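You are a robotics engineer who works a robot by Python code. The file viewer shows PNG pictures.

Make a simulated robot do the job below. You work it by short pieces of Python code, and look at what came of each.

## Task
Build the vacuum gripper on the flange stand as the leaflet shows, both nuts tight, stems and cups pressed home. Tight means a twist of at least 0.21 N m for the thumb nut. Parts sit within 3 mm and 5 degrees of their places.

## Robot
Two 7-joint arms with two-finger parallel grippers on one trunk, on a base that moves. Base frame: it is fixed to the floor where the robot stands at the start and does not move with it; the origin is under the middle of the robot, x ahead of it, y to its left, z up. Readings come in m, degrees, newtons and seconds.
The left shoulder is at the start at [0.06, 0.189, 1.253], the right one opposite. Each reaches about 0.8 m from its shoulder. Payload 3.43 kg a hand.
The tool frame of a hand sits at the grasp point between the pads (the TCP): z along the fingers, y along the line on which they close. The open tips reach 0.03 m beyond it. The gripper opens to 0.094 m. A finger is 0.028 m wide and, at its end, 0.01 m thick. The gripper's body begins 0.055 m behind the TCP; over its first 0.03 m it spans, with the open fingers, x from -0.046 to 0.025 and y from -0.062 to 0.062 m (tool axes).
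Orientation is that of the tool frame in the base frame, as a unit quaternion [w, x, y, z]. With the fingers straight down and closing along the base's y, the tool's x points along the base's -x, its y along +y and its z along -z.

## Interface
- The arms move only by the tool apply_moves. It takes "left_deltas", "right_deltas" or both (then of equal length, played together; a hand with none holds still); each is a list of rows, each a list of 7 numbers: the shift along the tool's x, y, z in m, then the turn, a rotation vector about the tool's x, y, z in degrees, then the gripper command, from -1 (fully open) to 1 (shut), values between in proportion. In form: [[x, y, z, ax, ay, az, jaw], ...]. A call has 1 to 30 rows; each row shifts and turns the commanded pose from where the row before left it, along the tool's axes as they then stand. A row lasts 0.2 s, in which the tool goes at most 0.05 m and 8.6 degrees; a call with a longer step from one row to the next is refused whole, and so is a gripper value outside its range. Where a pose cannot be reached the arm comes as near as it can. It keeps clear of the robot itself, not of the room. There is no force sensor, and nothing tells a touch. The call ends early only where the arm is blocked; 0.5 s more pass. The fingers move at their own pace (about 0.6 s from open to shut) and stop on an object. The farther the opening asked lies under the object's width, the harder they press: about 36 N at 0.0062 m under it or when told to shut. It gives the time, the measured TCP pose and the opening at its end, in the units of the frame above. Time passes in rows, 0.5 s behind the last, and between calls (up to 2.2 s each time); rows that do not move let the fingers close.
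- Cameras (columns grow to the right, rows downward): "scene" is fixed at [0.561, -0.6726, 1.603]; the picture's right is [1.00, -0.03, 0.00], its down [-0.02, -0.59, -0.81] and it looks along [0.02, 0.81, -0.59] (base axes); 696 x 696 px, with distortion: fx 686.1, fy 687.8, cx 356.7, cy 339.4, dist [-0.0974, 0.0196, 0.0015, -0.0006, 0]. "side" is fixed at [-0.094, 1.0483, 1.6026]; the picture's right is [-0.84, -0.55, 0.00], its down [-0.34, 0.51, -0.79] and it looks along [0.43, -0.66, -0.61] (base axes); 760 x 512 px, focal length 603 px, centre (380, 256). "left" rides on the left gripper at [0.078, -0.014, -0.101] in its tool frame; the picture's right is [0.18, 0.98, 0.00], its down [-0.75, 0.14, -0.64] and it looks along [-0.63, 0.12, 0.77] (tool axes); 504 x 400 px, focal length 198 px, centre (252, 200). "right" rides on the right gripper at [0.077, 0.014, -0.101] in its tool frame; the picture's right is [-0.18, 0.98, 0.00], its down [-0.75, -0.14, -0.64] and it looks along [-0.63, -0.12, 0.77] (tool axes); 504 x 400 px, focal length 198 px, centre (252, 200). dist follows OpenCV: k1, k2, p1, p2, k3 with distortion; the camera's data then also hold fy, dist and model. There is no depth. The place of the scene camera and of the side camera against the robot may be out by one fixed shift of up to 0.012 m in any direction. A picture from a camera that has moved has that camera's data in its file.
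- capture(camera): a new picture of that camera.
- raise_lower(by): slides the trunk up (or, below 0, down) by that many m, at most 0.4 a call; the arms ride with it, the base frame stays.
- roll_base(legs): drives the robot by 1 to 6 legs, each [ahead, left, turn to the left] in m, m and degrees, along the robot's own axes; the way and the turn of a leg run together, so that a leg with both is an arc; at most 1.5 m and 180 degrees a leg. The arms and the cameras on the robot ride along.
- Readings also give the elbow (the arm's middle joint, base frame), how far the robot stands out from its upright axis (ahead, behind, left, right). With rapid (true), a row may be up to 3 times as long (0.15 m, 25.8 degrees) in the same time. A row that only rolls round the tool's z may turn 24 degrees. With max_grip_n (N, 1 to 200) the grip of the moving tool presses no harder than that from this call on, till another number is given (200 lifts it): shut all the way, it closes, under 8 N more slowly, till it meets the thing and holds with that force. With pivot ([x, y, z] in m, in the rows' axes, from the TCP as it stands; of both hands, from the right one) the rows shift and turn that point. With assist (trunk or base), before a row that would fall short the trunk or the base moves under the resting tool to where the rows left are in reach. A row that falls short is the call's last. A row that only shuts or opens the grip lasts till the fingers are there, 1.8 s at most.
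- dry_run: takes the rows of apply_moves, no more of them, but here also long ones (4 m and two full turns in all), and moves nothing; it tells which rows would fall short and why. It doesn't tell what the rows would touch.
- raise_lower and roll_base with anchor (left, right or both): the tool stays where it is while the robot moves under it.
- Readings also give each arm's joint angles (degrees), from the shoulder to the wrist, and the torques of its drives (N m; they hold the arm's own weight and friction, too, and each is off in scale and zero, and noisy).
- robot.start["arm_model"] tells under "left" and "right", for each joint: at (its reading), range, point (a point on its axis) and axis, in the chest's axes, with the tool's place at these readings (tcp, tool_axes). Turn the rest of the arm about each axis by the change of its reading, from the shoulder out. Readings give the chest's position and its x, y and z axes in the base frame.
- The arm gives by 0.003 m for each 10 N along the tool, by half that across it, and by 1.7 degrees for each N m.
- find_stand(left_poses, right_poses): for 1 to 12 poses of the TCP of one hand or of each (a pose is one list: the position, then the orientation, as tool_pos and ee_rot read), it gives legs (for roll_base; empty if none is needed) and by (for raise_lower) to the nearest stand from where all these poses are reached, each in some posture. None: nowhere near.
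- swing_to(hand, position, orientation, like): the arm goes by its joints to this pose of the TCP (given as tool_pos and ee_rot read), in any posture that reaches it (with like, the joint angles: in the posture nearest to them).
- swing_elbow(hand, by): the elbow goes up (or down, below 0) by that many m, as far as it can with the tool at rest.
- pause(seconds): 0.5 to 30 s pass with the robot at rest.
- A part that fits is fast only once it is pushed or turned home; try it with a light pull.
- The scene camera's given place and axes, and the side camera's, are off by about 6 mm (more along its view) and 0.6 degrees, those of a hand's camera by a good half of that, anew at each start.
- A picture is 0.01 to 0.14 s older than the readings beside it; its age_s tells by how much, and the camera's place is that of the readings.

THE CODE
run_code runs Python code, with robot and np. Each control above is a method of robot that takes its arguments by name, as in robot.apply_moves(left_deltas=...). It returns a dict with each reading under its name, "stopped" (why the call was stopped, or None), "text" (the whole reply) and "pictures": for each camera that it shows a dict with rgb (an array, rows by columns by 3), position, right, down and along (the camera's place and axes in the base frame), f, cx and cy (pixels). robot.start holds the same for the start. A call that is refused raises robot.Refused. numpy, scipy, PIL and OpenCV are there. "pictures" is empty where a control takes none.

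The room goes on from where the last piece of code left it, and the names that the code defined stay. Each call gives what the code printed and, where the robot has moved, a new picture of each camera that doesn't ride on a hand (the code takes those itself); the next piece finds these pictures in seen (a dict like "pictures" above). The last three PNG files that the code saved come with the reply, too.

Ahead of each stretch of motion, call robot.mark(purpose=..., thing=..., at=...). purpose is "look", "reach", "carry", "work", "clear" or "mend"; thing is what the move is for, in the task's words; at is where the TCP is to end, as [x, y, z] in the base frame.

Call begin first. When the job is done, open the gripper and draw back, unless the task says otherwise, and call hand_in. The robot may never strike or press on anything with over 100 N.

Request:
begin()

```text
The code runs in /workdir/runs/start0.
t: 0.0
left_tool_pos: [0.4348, 0.1983, 1.0634]
left_ee_rot: [-0.001, 0.0, 1.0, 0.0]
left_finger_gap: 0.094
left_joint angles: [1.5, 24.7, 20.8, 103.5, 0.0, 30.9, -1.5]
left_joint torques: [-0.68, -10.5, -9.04, -2.89, -0.03, 0.1, 0.01]
left_elbow: [0.2654, 0.1948, 1.4842]
right_tool_pos: [0.3084, -0.1638, 1.0825]
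right_ee_rot: [0.0, 0.0, 1.0, -0.001]
right_finger_gap: 0.0939
right_joint angles: [-5.5, -3.5, 38.2, 121.9, 0.0, 23.5, 5.6]
right_joint torques: [-0.87, -7.17, -7.6, -3.74, 0.16, 0.01, -0.03]
right_elbow: [0.1659, -0.1772, 1.52]
trunk travel left (down, up): [-0.825, 0.165]
robot x, y, heading: [0.0052, -0.0015, -0.0]
stands out: [0.48, 0.23, 0.261, 0.26]
chest position: [0.0013, 0.0003, 1.2524]
chest axes: [[1.0, 0.0, -0.0013], [0.0, 1.0, -0.0001], [0.0013, 0.0001, 1.0]]
at 0 s; pictures: scene, side
```

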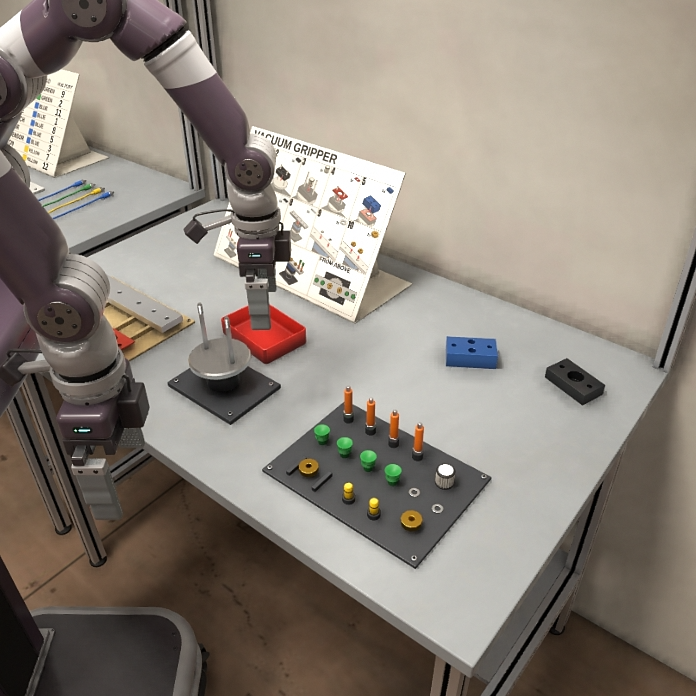

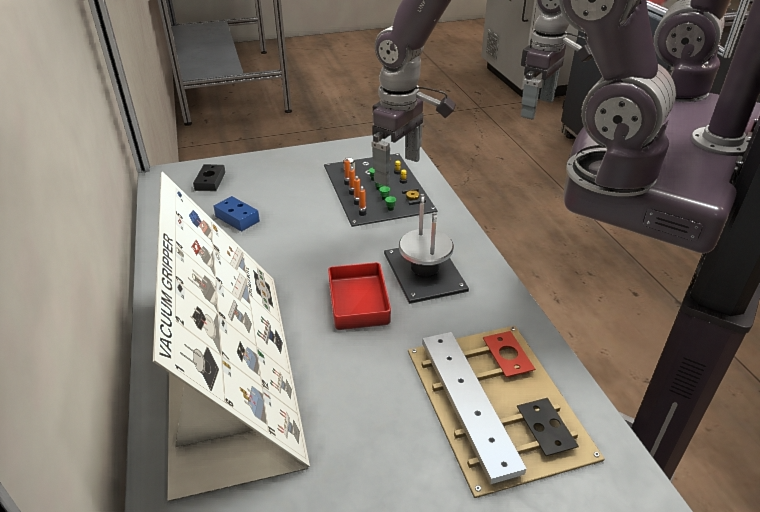

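```python
from PIL import Image
import cv2, json
print(robot.start.keys())
print(robot.start['arm_model'])
P={}
for c in ['scene','side','left','right']:
    r=robot.capture(camera=c)
    P[c]=r['pictures'][c]
    print(c,{k:v for k,v in P[c].items() if k!='rgb'})
def save(img,name,box=None,s=1):
    if isinstance(img,dict): img=img['rgb']
    im=Image.fromarray(img)
    if box: im=im.crop(box)
    if s!=1: im=im.resize((int(im.width*s),int(im.height*s)),Image.LANCZOS)
    im.save(name)
save(P['left'],'l.png',s=2);save(P['right'],'r.png',s=2)
save(P['scene'],'leaf.png',(200,115,420,335),5)
```

```text
dict_keys(['stopped', 'text', 't', 'left_tool_pos', 'left_ee_rot', 'left_finger_gap', 'left_joint angles', 'left_joint torques', 'left_elbow', 'right_tool_pos', 'right_ee_rot', 'right_finger_gap', 'right_joint angles', 'right_joint torques', 'right_elbow', 'trunk travel left (down, up)', 'robot x, y, heading', 'stands out', 'chest position', 'chest axes', 'pictures', 'arm_model'])
{'left': {'at': [1.52, 24.71, 20.81, 103.53, -0.01, 30.92, -1.51], 'range': [[-129.0, 129.0], [-18.0, 155.0], [-26.0, 95.0], [2.0, 147.0], [-164.0, 164.0], [-115.0, 55.0], [-172.0, 172.0]], 'point': [[0.0585, 0.1887, -0.0995], [0.0584, 0.1887, 0.0005], [0.1246, 0.1904, 0.1448], [0.262, 0.1941, 0.2315], [0.3363, 0.1961, 0.1751], [0.431, 0.1986, 0.0175], [0.4311, 0.1986, -0.0525]], 'axis': [[-0.0013, -0.0001, 1.0], [-0.0265, 0.9996, 0.0001], [-0.0265, 0.9996, 0.0001], [-0.0265, 0.9996, 0.0001], [-0.515, -0.0137, 0.8571], [-0.0264, 0.9997, 0.0001], [-0.0016, -0.0002, 1.0]], 'slides': [False, False, False, False, False, False, False], 'tcp': [0.4313, 0.1986, -0.1875], 'tool_axes': [[-1.0, 0.0, -0.0016], [0.0, 1.0, 0.0002], [0.0016, 0.0002, -1.0]]}, 'right': {'at': [-5.54, -3.54, 38.17, 121.87, -0.01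, 23.49, 5.55], 'range': [[-129.0, 129.0], [-18.0, 155.0], [-26.0, 95.0], [2.0, 147.0], [-164.0, 164.0], [-115.0, 55.0], [-172.0, 172.0]], 'point': [[0.0585, -0.1889, -0.0995], [0.0584, -0.189, 0.0005], [0.0484, -0.1899, 0.1589], [0.1665, -0.1785, 0.27], [0.2326, -0.1721, 0.2045], [0.3058, -0.165, 0.0359], [0.3059, -0.165, -0.0341]], 'axis': [[0.0013, 0.0001, -1.0], [-0.0965, 0.9953, 0.0], [-0.0965, 0.9953, 0.0], [-0.0965, 0.9953, 0.0], [0.398, 0.0386, -0.9166], [-0.0967, 0.9953, -0.0001], [0.0015, 0.0, -1.0]], 'slides': [False, False, False, False, False, False, False], 'tcp': [0.3061, -0.165, -0.1691], 'tool_axes': [[-1.0, 0.0001, -0.0015], [0.0001, 1.0, 0.0], [0.0015, 0.0, -1.0]]}}
scene {'position': array([ 0.561 , -0.6726,  1.603 ]), 'right': array([ 0.9996, -0.0297,  0.    ]), 'down': array([-0.0174, -0.5855, -0.8105]), 'along': array([ 0.024 ,  0.8101, -0.5858]), 'f': 686.1, 'cx': 356.7, 'cy': 339.4, 'fy': 687.8, 'dist': array([-0.0974,  0.0196,  0.0015, -0.0006,  0.    ]), 'model': 'radial', 'age_s': 0.037}
side {'position': array([-0.094 ,  1.0483,  1.6026]), 'right': array([-0.8359, -0.5488,  0.    ]), 'down': array([-0.336 ,  0.5117, -0.7907]), 'along': array([ 0.434 , -0.661 , -0.6122]), 'f': 603.3, 'cx': 380.0, 'cy': 256.0, 'age_s': 0.053}
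left {'position': array([0.3581, 0.1838, 1.1648]), 'right': array([-1.831e-01,  9.831e-01,  6.000e-04]), 'down': array([0.7537, 0.14  , 0.6421]), 'along': array([ 0.6312,  0.1181, -0.7666]), 'f': 197.9, 'cx': 252.0, 'cy': 200.0, 'age_s': 0.05}
right {'position': array([ 0.2321, -0.1498,  1.1825]), 'right': array([1.844e-01, 9.829e-01, 6.000e-04]), 'down': array([ 0.7549, -0.142 ,  0.6403]), 'along': array([ 0.6294, -0.1176, -0.7681]), 'f': 197.9, 'cx': 252.0, 'cy': 200.0, 'age_s': 0.025}
at 0 s; pictures: l.png, r.png, leaf.png
```

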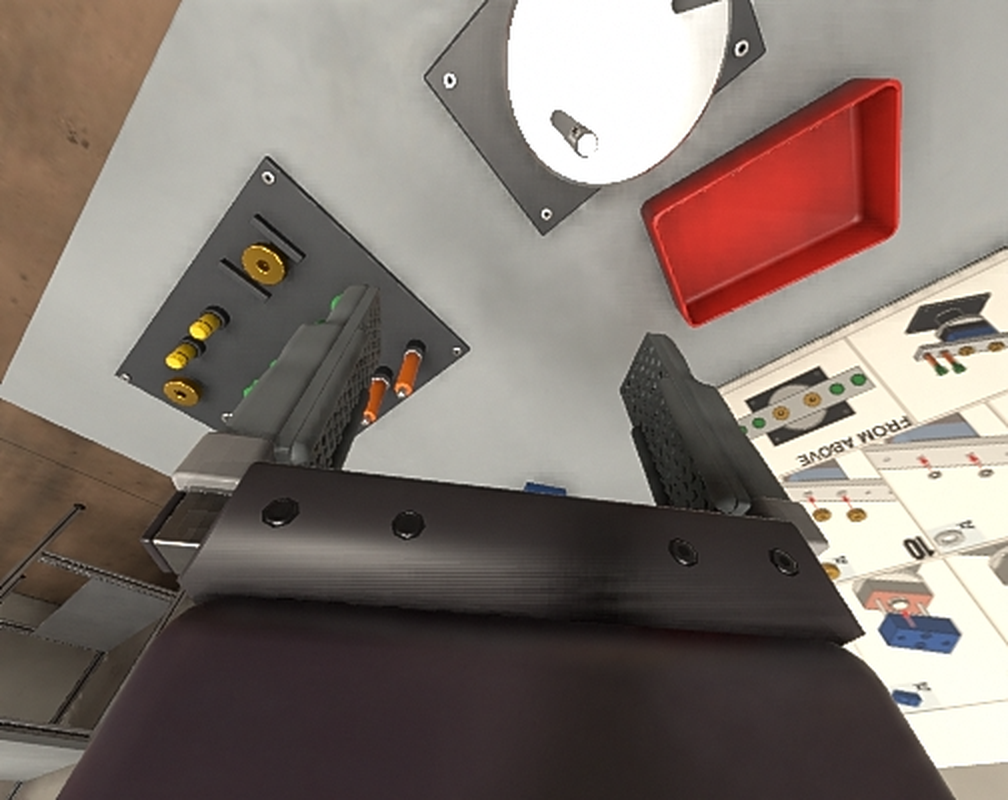

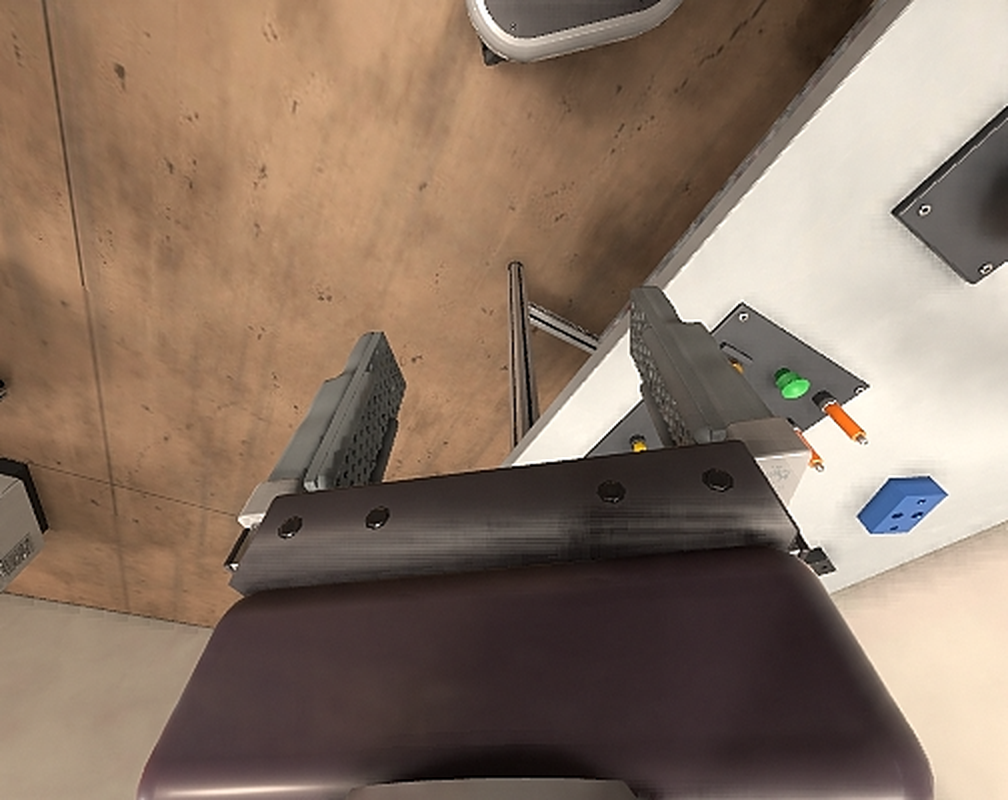

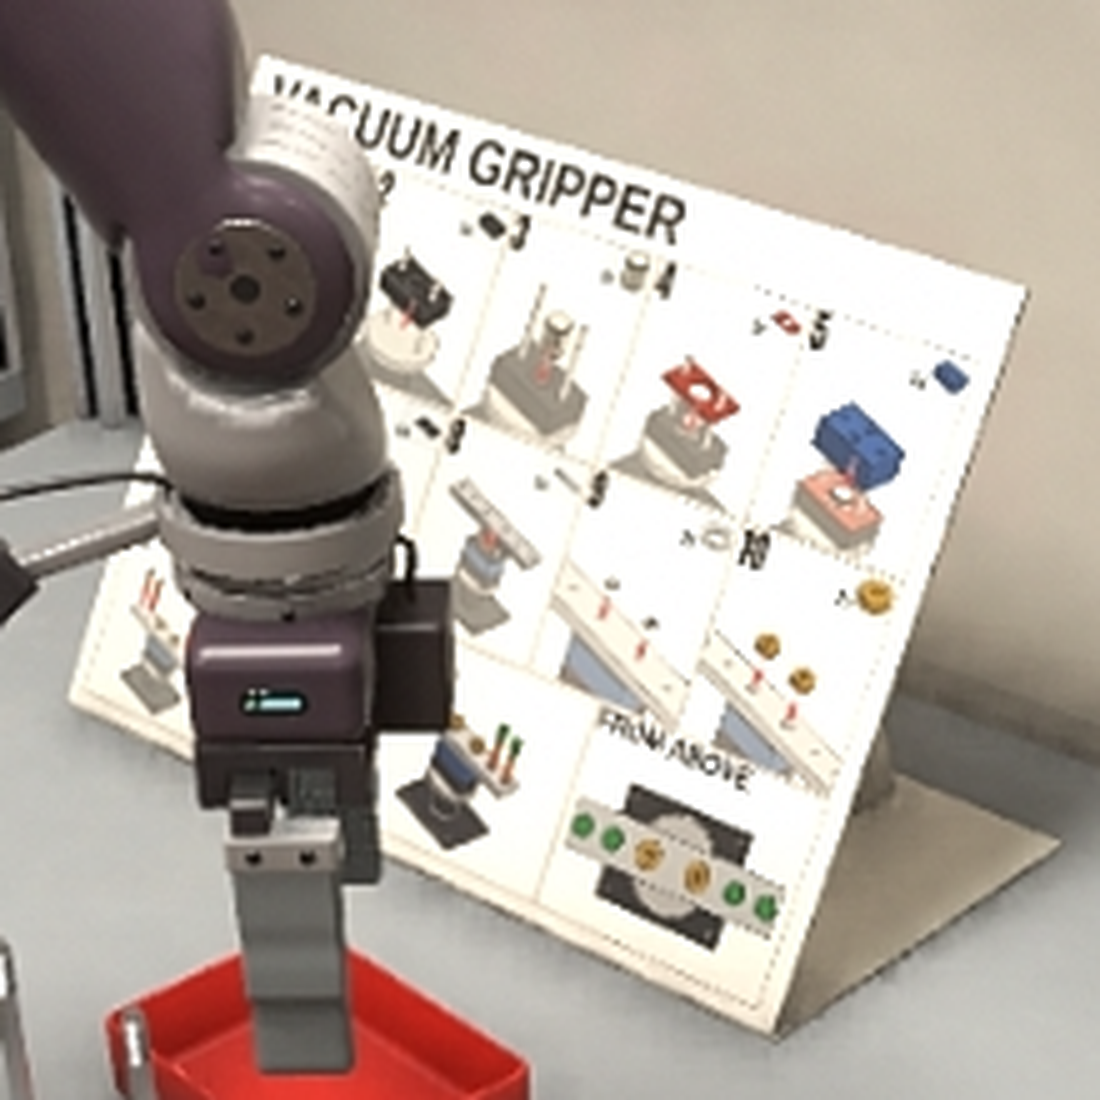

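```python
src=np.float32([[164,171],[153,361],[309,467],[277,283]])
src=np.float32([[153,361],[164,171],[277,283],[309,467]])
W,H=1400,1000
M=cv2.getPerspectiveTransform(src,np.float32([[0,0],[W,0],[W,H],[0,H]]))
save(cv2.warpPerspective(P['side']['rgb'],M,(W,H),flags=cv2.INTER_CUBIC),'leaf2.png')
save(P['scene'],'a.png',(250,370,500,580),5)
save(P['side'],'b.png',(370,180,620,510),4)
```

```text
at 0 s; pictures: leaf2.png, a.png, b.png
```

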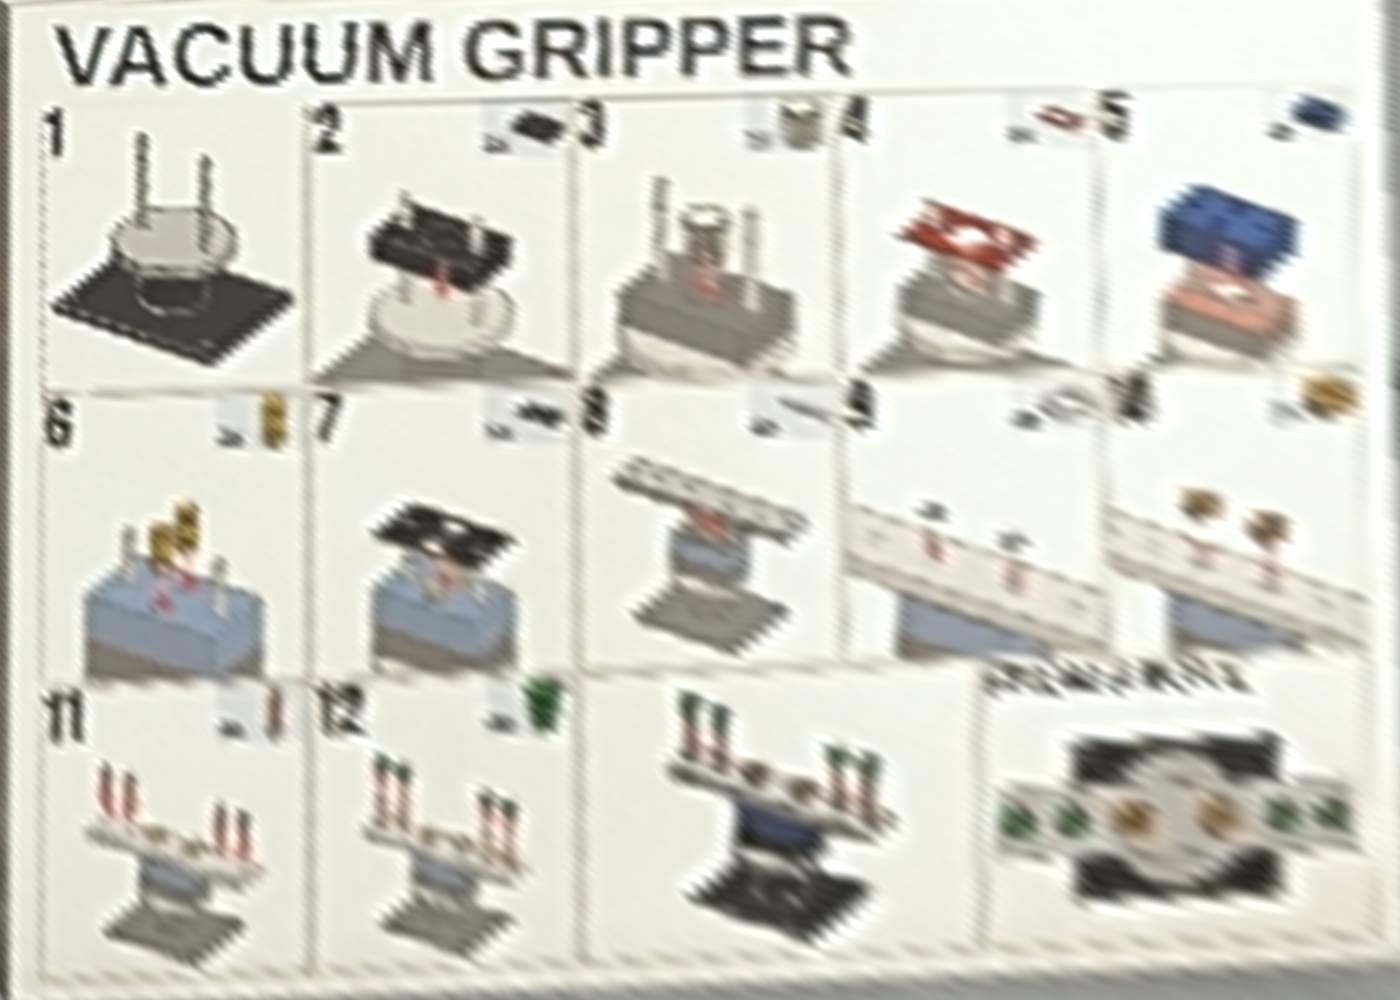

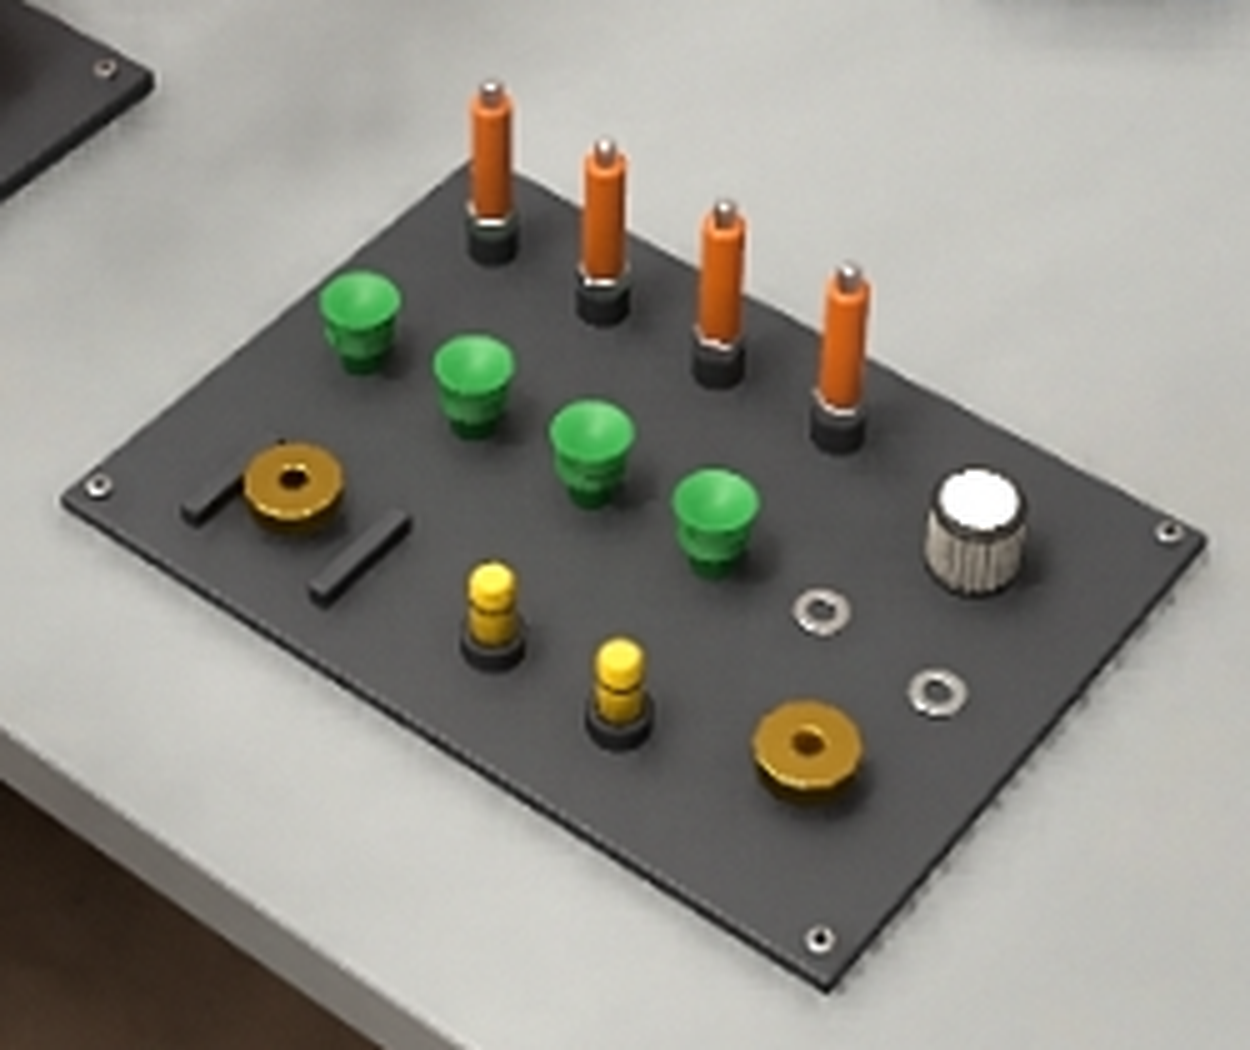

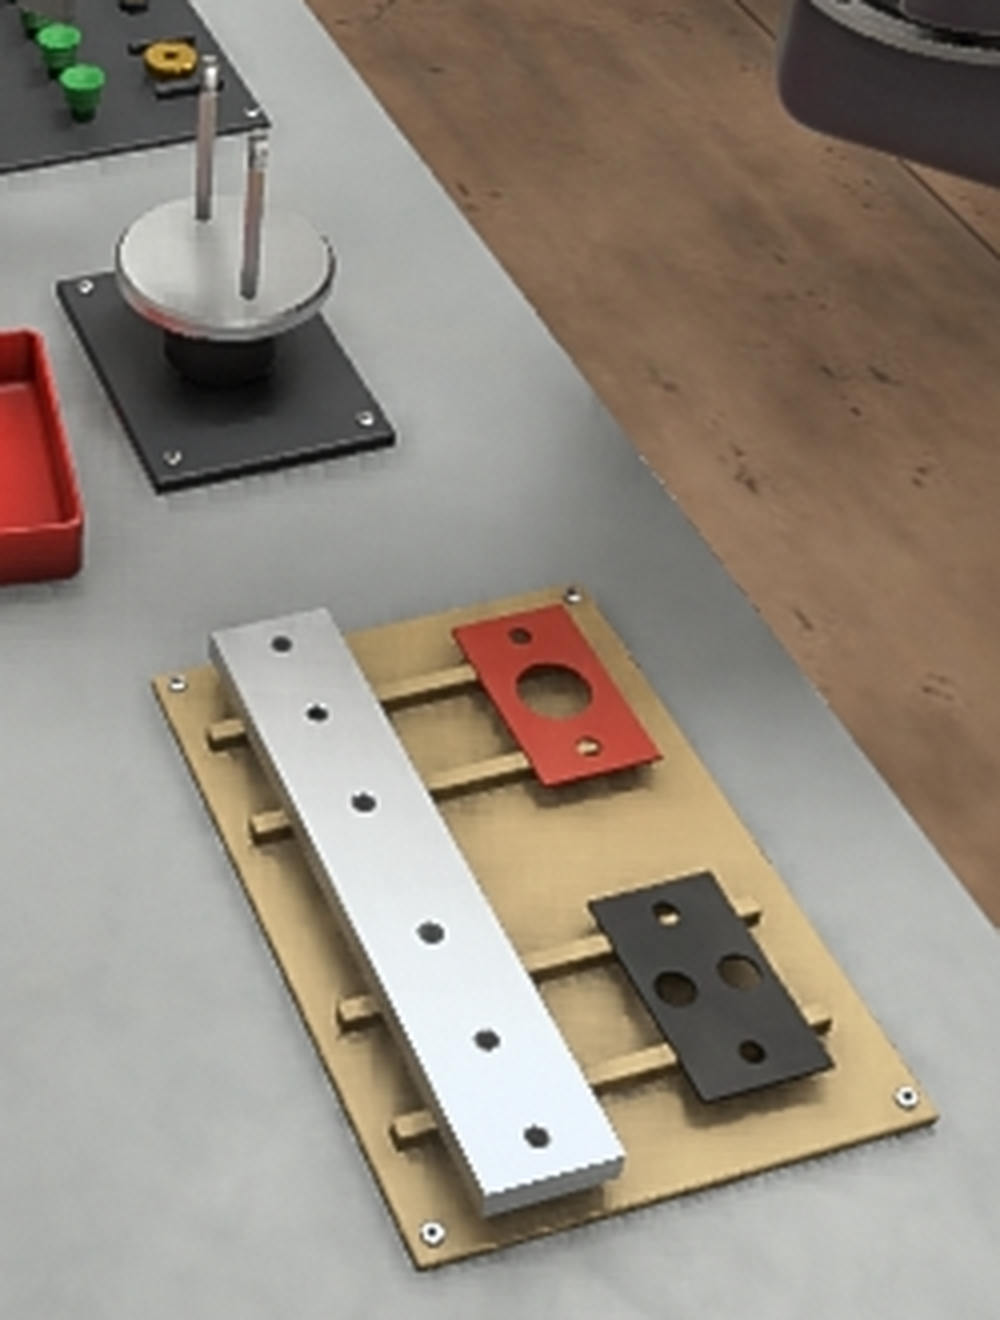

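```python
from scipy.spatial.transform import Rotation as Rot
from scipy.optimize import least_squares
from PIL import ImageDraw
np.set_printoptions(precision=4,suppress=True,linewidth=150)
def grid(img,name,box,s=6,step=10,pts=None):
    if isinstance(img,dict): img=img['rgb']
    im=Image.fromarray(img).crop(box); im=im.resize((int(im.width*s),int(im.height*s)),Image.BICUBIC)
    d=ImageDraw.Draw(im)
    # pixel centre convention: coordinate u (continuous, pixel i covers i..i+1)
    for u in range((box[0]//step+1)*step,box[2],step):
        x=(u-box[0])*s; d.line([(x,0),(x,8)],fill=(255,0,255)); d.text((x+2,8),str(u),fill=(255,0,255))
    for v in range((box[1]//step+1)*step,box[3],step):
        y=(v-box[1])*s; d.line([(0,y),(8,y)],fill=(255,0,255)); d.text((10,y-4),str(v),fill=(255,0,255))
    if pts is not None:
        for p in pts:
            x=(p[0]-box[0])*s;y=(p[1]-box[1])*s
            d.ellipse([x-1.5,y-1.5,x+1.5,y+1.5],fill=(0,255,255))
    im.save(name)
grid(P['scene'],'a.png',(155,290,315,430),7)
grid(P['scene'],'b.png',(435,325,615,415),7)
grid(P['side'],'c.png',(310,140,480,310),7)
```

```text
at 0 s; pictures: a.png, b.png, c.png
```

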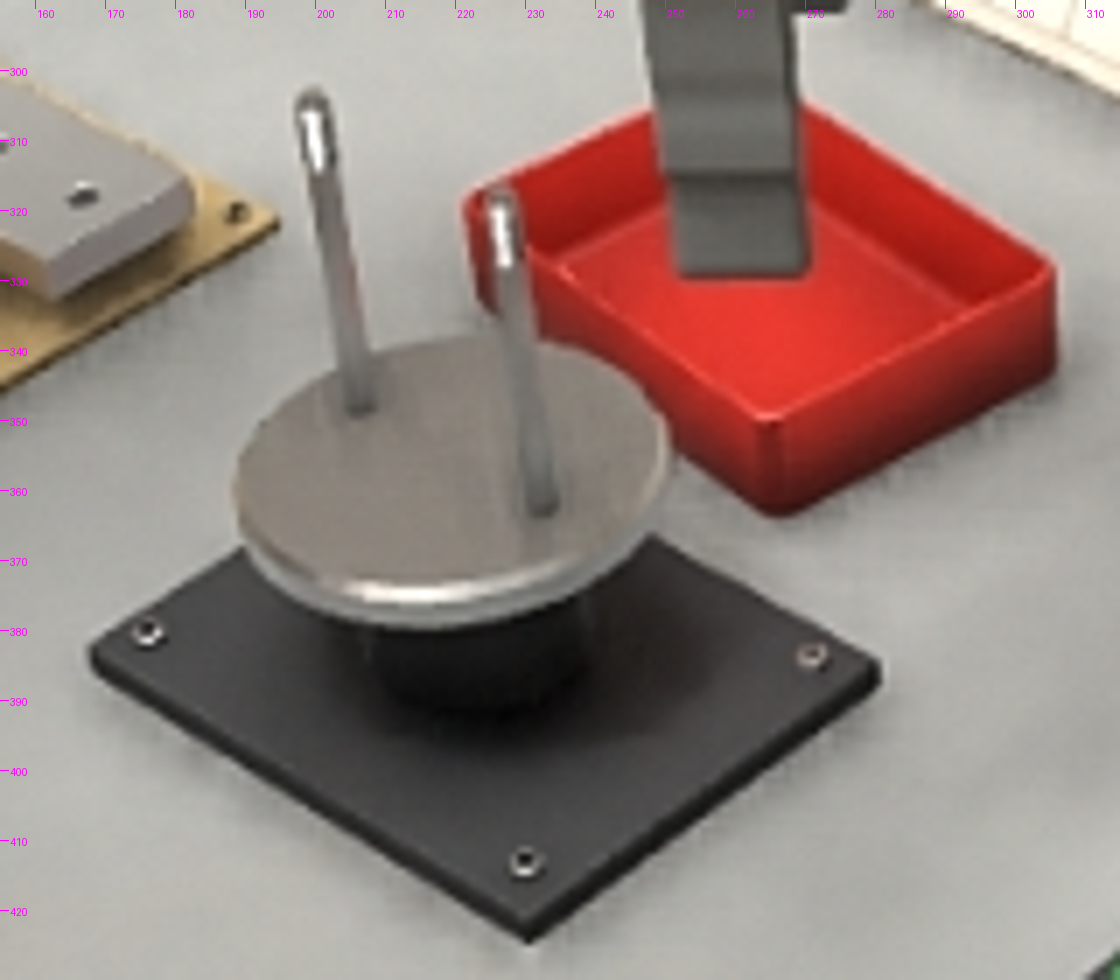

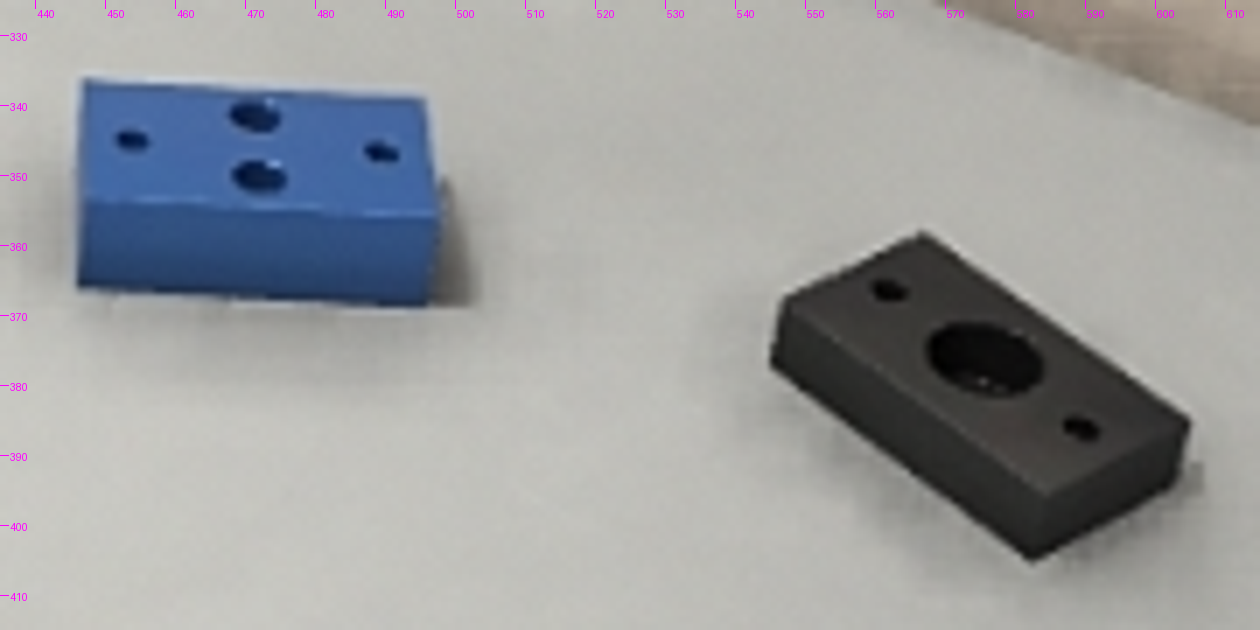

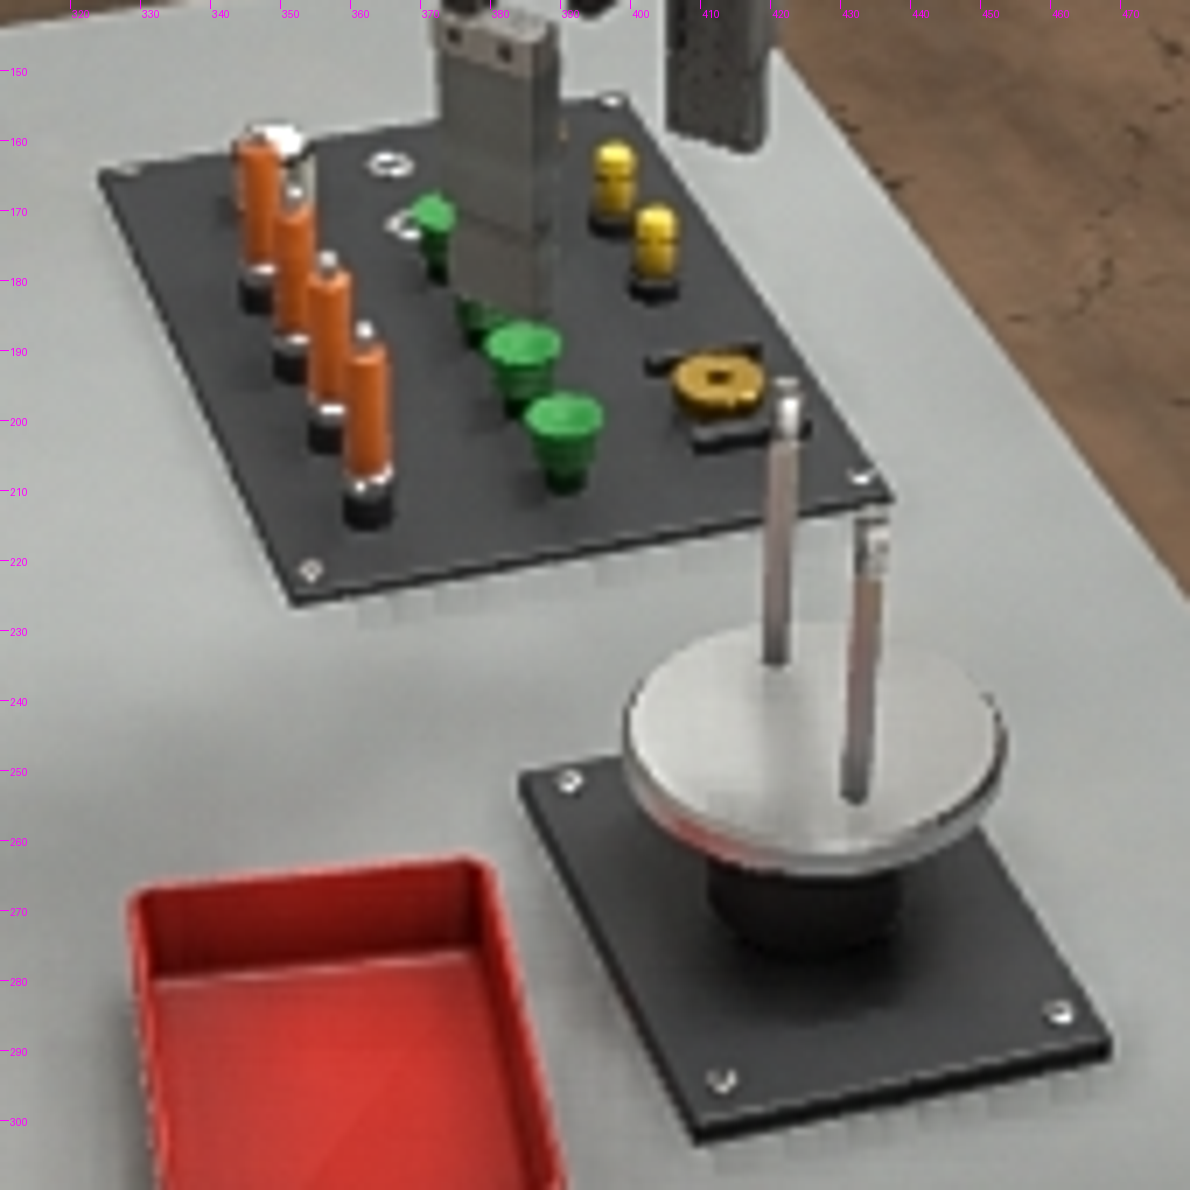

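```python
def camR(p): 
    R=np.stack([p['right'],p['down'],p['along']],1); U,_,Vt=np.linalg.svd(R); return U@Vt
def proj(p,X):
    X=np.asarray(X,float); q=(X-p['position'])@camR(p); x=q[...,0]/q[...,2]; y=q[...,1]/q[...,2]
    if 'dist' in p:
        k1,k2,p1,p2,k3=p['dist']; r2=x*x+y*y; g=1+k1*r2+k2*r2*r2+k3*r2**3
        x,y=x*g+2*p1*x*y+p2*(r2+2*x*x), y*g+p1*(r2+2*y*y)+2*p2*x*y
    return np.stack([p['cx']+p['f']*x,p['cy']+p.get('fy',p['f'])*y],-1)
def ray(p,uv):
    uv=np.asarray(uv,float)
    x=(uv[...,0]-p['cx'])/p['f']; y=(uv[...,1]-p['cy'])/p.get('fy',p['f'])
    if 'dist' in p:
        k1,k2,p1,p2,k3=p['dist']; x0,y0=x,y
        for i in range(20):
            r2=x*x+y*y; g=1+k1*r2+k2*r2*r2+k3*r2**3
            x,y=(x0-2*p1*x*y-p2*(r2+2*x*x))/g,(y0-p1*(r2+2*y*y)-2*p2*x*y)/g
    d=np.stack([x,y,np.ones_like(x)],-1)@camR(p).T
    return d/np.linalg.norm(d,axis=-1,keepdims=True)
def onz(p,uv,z):
    d=ray(p,uv); t=(z-p['position'][2])/d[...,2]; return p['position']+d*np.asarray(t)[...,None]
def tri(obs):
    A=np.zeros((3,3));b=np.zeros(3)
    for p,uv in obs:
        d=ray(p,uv);M=np.eye(3)-np.outer(d,d);A+=M;b+=M@p['position']
    X=np.linalg.solve(A,b)
    r=least_squares(lambda X:np.concatenate([proj(p,X)-np.array(uv) for p,uv in obs]),X)
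    return r.x,r.fun
F={
'S1':dict(scene=(176.1,380.4),side=(461.4,284.6)),
'S2':dict(scene=(230,413),left=(224.7,40),right=(461.7,105)),
'S3':dict(scene=(270.9,383.7),side=(391.3,251.6),left=(273,107),right=(492.6,134.6)),
'S4':dict(side=(413.1,294.1),left=(370.5,23.7)),
'M1':dict(scene=(269.4,467.2),side=(433.1,208.3),left=(133.7,88.6),right=(371.7,158.4)),
'M2':dict(scene=(414,557.6),side=(397.3,154.4),left=(63,189)),
'M3':dict(scene=(483.6,476.2),side=(328.3,164.1)),
'M4':dict(side=(354.3,221.4),left=(228.6,175),right=(430,195)),
'studRtop':dict(scene=(226.4,317.2),side=(422.4,194.6),left=(293.8,72)),
'studLtop':dict(scene=(199.6,303.2),side=(434.7,213)),
'studRbase':dict(scene=(232.4,362),side=(420.7,233.6)),
'studLbase':dict(scene=(206.3,347.8),side=(432,253.3)),
'W1':dict(scene=(188.8,320.3),side=(414.4,351)),
'barhole':dict(scene=(166.8,318),side=(440.4,341)),
}
for k,v in F.items():
    X,r=tri([(P[c],uv) for c,uv in v.items()]);print(k,X,r)
grid(P['side'],'c.png',(180,150,280,240),10)
grid(P['left'],'a.png',(40,0,300,220),5)
grid(P['right'],'b.png',(340,70,504,300),5)
```

```text
S1 [0.268  0.2397 0.86  ] [-6.1429  1.8454 -7.098  -1.3517]
S2 [0.3728 0.1527 0.8581] [-5.3346  3.4673 -0.2048  3.5791  1.9212  0.3639]
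S3 [0.4335 0.2259 0.8581] [-5.0887  2.953  -6.1889 -0.1937 -2.1537  0.6612  1.6883  0.3495]
S4 [0.3229 0.3139 0.862 ] [-3.7081 -0.5468 -0.5936 -1.8177]
M1 [0.4451 0.0347 0.8576] [-5.5521  2.8272 -6.2148 -1.4369  0.2358  0.7087  0.8128  1.4405]
M2 [ 0.6473 -0.1306  0.8613] [-2.8609  1.5043 -6.6842 -1.7081 -0.6295  0.0591]
M3 [0.7611 0.0034 0.8636] [-2.5167  1.8766 -4.6095 -2.7808]
M4 [0.556  0.1734 0.8565] [-3.2428 -0.2919 -2.2578 -2.6162  1.3106  0.1994]
studRtop [0.3727 0.2147 1.0077] [-7.6271  0.5077 -6.0352  0.4268 -0.876   1.0157]
studLtop [0.3279 0.2502 1.0081] [-5.8209  2.321  -6.7952 -1.9399]
studRbase [0.3768 0.2098 0.92  ] [-5.1867  2.1896 -6.5408 -1.9836]
studLbase [0.3271 0.2518 0.9186] [-5.5273  2.0997 -6.4591 -1.7155]
W1 [0.255  0.4291 0.8538] [-6.5059  2.3444 -5.9171 -1.4771]
barhole [0.22   0.4054 0.8767] [-6.7763  2.126  -6.208  -1.2877]
at 0 s; pictures: c.png, a.png, b.png
```

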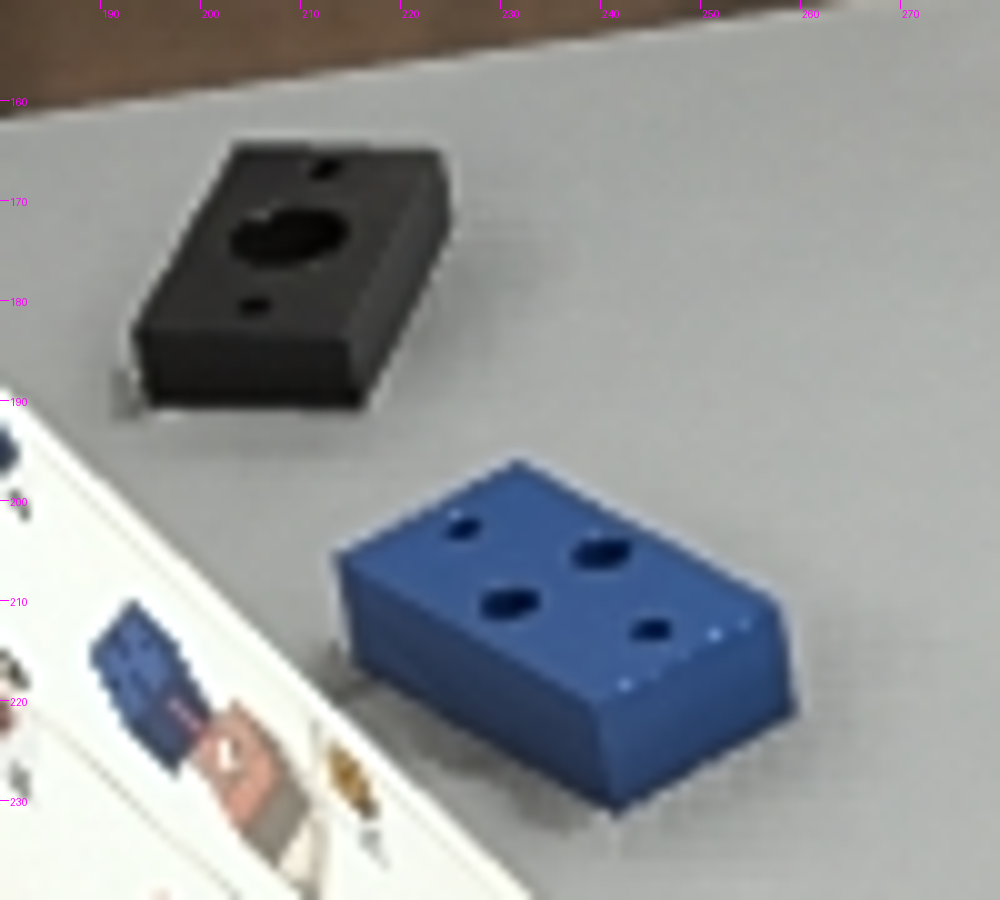

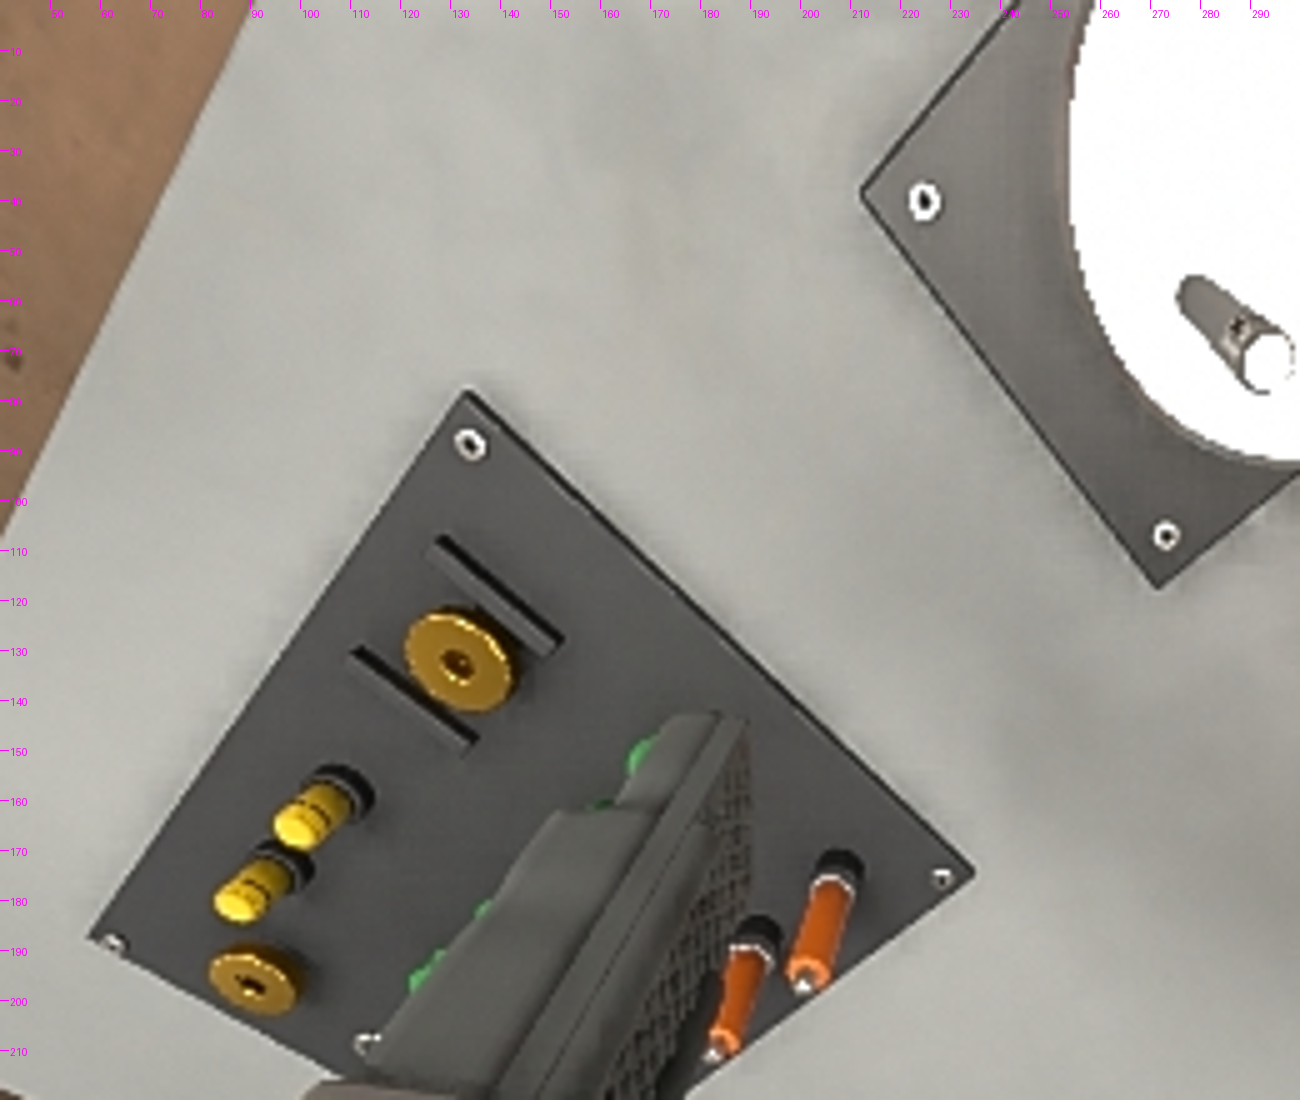

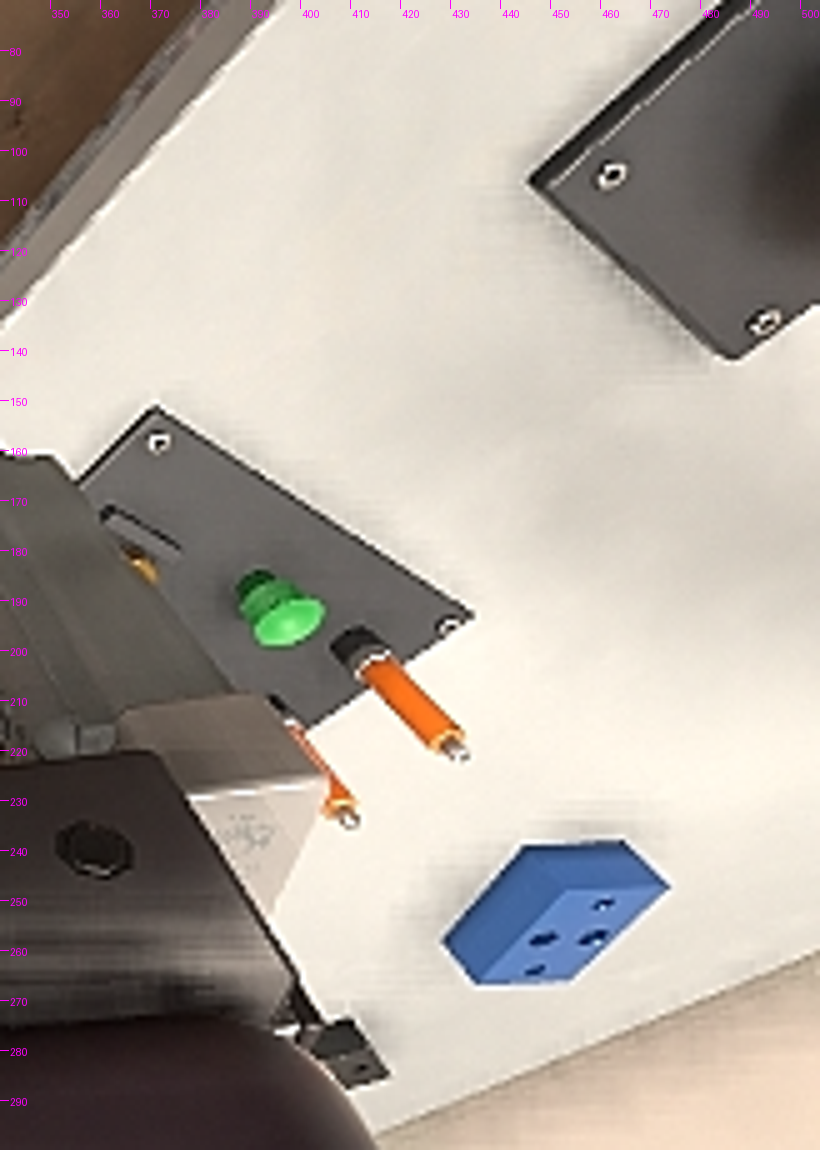

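```python
CAL={c:np.zeros(6) for c in ['scene','side','left','right']}
REC={}
def addrec(name,cam,p,r=None):
    q=dict(p); q['cam']=cam; q['name']=name
    if r is not None and cam in('left','right'):
        q['tcp']=np.array(r[cam+'_tool_pos']); q['quat']=np.array(r[cam+'_ee_rot']); q['gap']=r[cam+'_finger_gap']
    REC[name]=q; return q
for c in P: addrec(c+'0',c,P[c],robot.start)
def cor(p,cal=None):
    d=(cal or CAL)[p['cam']]; R=camR(p); q=dict(p)
    q['position']=p['position']+R@d[:3]; R2=R@Rot.from_rotvec(d[3:]).as_matrix()
    q['right'],q['down'],q['along']=R2.T; return q
F['K1']=dict(scene=(435+889/7,325+290/7),side=(180+25.5,150+30.5))
F['K2']=dict(scene=(435+1081/7,325+429/7),side=(180+32.5,150+16.8))
F['Kc']=dict(scene=(435+985/7,325+359/7),side=(180+28.9,150+23.5))
F['B1']=dict(scene=(435+132/7,325+140/7),side=(180+65.1,150+63.0),right=(340+603/5,70+904/5))
F['B2']=dict(scene=(435+381/7,325+152/7),side=(180+46.3,150+52.8),right=(340+535/5,70+971/5))
F['Bn']=dict(scene=(435+259/7,325+176/7),side=(180+60.2,150+55.3),right=(340+543/5,70+938/5))
F['Bf']=dict(scene=(435+255/7,325+116/7),side=(180+51.0,150+60.4),right=(340+594/5,70+937/5))
F['nutA']=dict(scene=(250+294/5,370+479/5),side=(310+719/7,140+378/7),left=(40+458/5,662/5))
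F['nutB']=dict(scene=(250+808/5,370+742/5),left=(40+253/5,985/5))
F['M4']['left']=(40+942/5,878/5);F['M4']['right']=(340+449/5,70+627/5)
F['M1']['left']=(40+470/5,444/5);F['M2']['left']=(40+114/5,943/5)
F['S2']['left']=(40+924/5,201/5);F['S3']['left']=(40+1166/5,535/5)
OBS=[]
for k,v in F.items():
    for c,uv in v.items(): OBS.append((k,c+'0',np.array(uv,float),0.5 if 'top' not in k else 1.0))
PT={}
def bundle(groups,verbose=True):
    global CAL,PT
    names=sorted({o[0] for o in OBS}); cams=list(CAL)
    for n in names:
        if n not in PT: PT[n]=tri([(cor(REC[o[1]]),o[2]) for o in OBS if o[0]==n])[0]
    x0=np.concatenate([CAL[c] for c in cams]+[PT[n] for n in names])
    idx={n:i for i,n in enumerate(names)}
    byrec={}
    for o in OBS: byrec.setdefault(o[1],[]).append(o)
    def res(x):
        cal={c:x[6*i:6*i+6] for i,c in enumerate(cams)}; X=x[24:].reshape(-1,3); r=[]
        for rn,os in byrec.items():
            p=cor(REC[rn],cal)
            r.append(((proj(p,X[[idx[o[0]] for o in os]])-np.array([o[2] for o in os]))/np.array([o[3] for o in os])[:,None]).ravel())
        for c in cams:
            s=[.008,.008,.012,.01,.01,.01] if c in('scene','side') else [.003,.003,.003,.005,.005,.005]
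            r.append(cal[c]/s)
        for g in groups:
            z=X[[idx[n] for n in g if n in idx],2]; r.append((z-z.mean())/0.0002)
        for a,b in VERT:
            if a in idx and b in idx: r.append((X[idx[a],:2]-X[idx[b],:2])/0.0002)
        return np.concatenate(r)
    s=least_squares(res,x0,loss='soft_l1',x_scale=0.001)
    for i,c in enumerate(cams): CAL[c]=s.x[6*i:6*i+6]
    for n in names: PT[n]=s.x[24:].reshape(-1,3)[idx[n]]
    if verbose:
        for c in cams: print(c,CAL[c][:3]*1000,np.degrees(CAL[c][3:]))
        print('rms',np.sqrt(np.mean(s.fun**2)))
    return s
VERT=[('studRtop','studRbase'),('studLtop','studLbase')]
GR=[['S1','S2','S3','S4'],['M1','M2','M3','M4'],['K1','K2','Kc'],['B1','B2','Bn','Bf'],['studRtop','studLtop'],['studRbase','studLbase'],['nutA','nutB']]
bundle(GR)
for n in PT: print(n,PT[n])
sc=cor(REC['scene0']); sd=cor(REC['side0'])
d=PT['M2']-PT['M1']; th=np.arctan2(d[1],d[0]); print(np.degrees(th))
U=np.array([np.cos(th),np.sin(th),0]);V=np.array([-np.sin(th),np.cos(th),0])
uv=lambda X:np.array([X@U,X@V,X[2]])
for nm,px,z in [('corner fr',(473,665),.85),('edge',(145,443),.85),('corner br',(667,372),.85),('legfoot',(100,562),0),('legfoot2',(63,531),0),('legfoot3',(560,632),0),('base corner',(200,650),0.25)]:
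    X=onz(sc,px,z);print(nm,X,uv(X))
for nm,px,z in [('edge',(690,510),.85),('redg',(509,353),.87),('blackg',(547,426),.87),('leaf1',(309,467),.85),('leaf2',(277,283),.85)]:
    X=onz(sd,px,z);print(nm,X,uv(X))
for n in ['K1','B1','studRtop','nutA','nutB']:print(n,uv(PT[n]))
```

```text
scene [-0.4046 -0.908  -8.1397] [-0.0675 -0.4706 -0.129 ]
side [-1.7722 -2.5302  6.5424] [-0.0951 -0.4684 -0.3687]
left [ 0.0461 -1.7126  5.1928] [ 0.0849 -0.0549  0.1813]
right [ 0.2246  0.9224 -5.0755] [-0.0718  0.2108  0.0649]
rms 0.31254773111780626
B1 [0.7545 0.308  0.8778]
B2 [0.8177 0.3012 0.8778]
Bf [0.7874 0.3176 0.8778]
Bn [0.7846 0.2918 0.8778]
K1 [0.9384 0.2511 0.8697]
K2 [0.9717 0.1963 0.8697]
Kc [0.9555 0.2236 0.8697]
M1 [0.4437 0.0379 0.8571]
M2 [ 0.645  -0.128   0.8571]
M3 [0.76   0.0113 0.8571]
M4 [0.5595 0.1782 0.8571]
S1 [0.2658 0.2407 0.8611]
S2 [0.3706 0.1543 0.8611]
S3 [0.4315 0.2282 0.8611]
S4 [0.3266 0.3146 0.8611]
W1 [0.2533 0.4313 0.8564]
barhole [0.2188 0.4069 0.8792]
nutA [0.5027 0.0284 0.8685]
nutB [ 0.6461 -0.0727  0.8685]
studLbase [0.3243 0.2551 0.9196]
studLtop [0.3243 0.2551 1.0086]
studRbase [0.3734 0.2143 0.9196]
studRtop [0.3734 0.2143 1.0086]
-39.49317977392032
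corner fr [ 0.7015 -0.2745  0.85  ] [0.7159 0.2343 0.85  ]
edge [0.2413 0.0994 0.85  ] [0.123  0.2302 0.85  ]
corner br [1.1372 0.2545 0.85  ] [0.7157 0.9197 0.85  ]
legfoot [-0.1401  0.4977  0.    ] [-0.4246  0.295   0.    ]
legfoot2 [-0.2806  0.6064 -0.    ] [-0.6022  0.2895 -0.    ]
legfoot3 [1.096  0.2574 0.    ] [0.6821 0.8957 0.    ]
base corner [0.2424 0.091  0.25  ] [0.1292 0.2243 0.25  ]
edge [-0.1923  0.4662  0.85  ] [-0.4449  0.2375  0.85  ]
redg [0.1161 0.3599 0.87  ] [-0.1393  0.3516  0.87  ]
blackg [0.0108 0.4612 0.87  ] [-0.285   0.3628  0.87  ]
leaf1 [0.2641 0.6962 0.85  ] [-0.239   0.7052  0.85  ]
leaf2 [0.5667 0.4217 0.85  ] [0.1691 0.6858 0.85  ]
K1 [0.5645 0.7906 0.8697]
B1 [0.3863 0.7175 0.8778]
studRtop [0.1519 0.4029 1.0086]
nutA [0.3699 0.3416 0.8685]
nutB [0.5448 0.3548 0.8685]
at 0 s; pictures: none, as the robot has not moved
```

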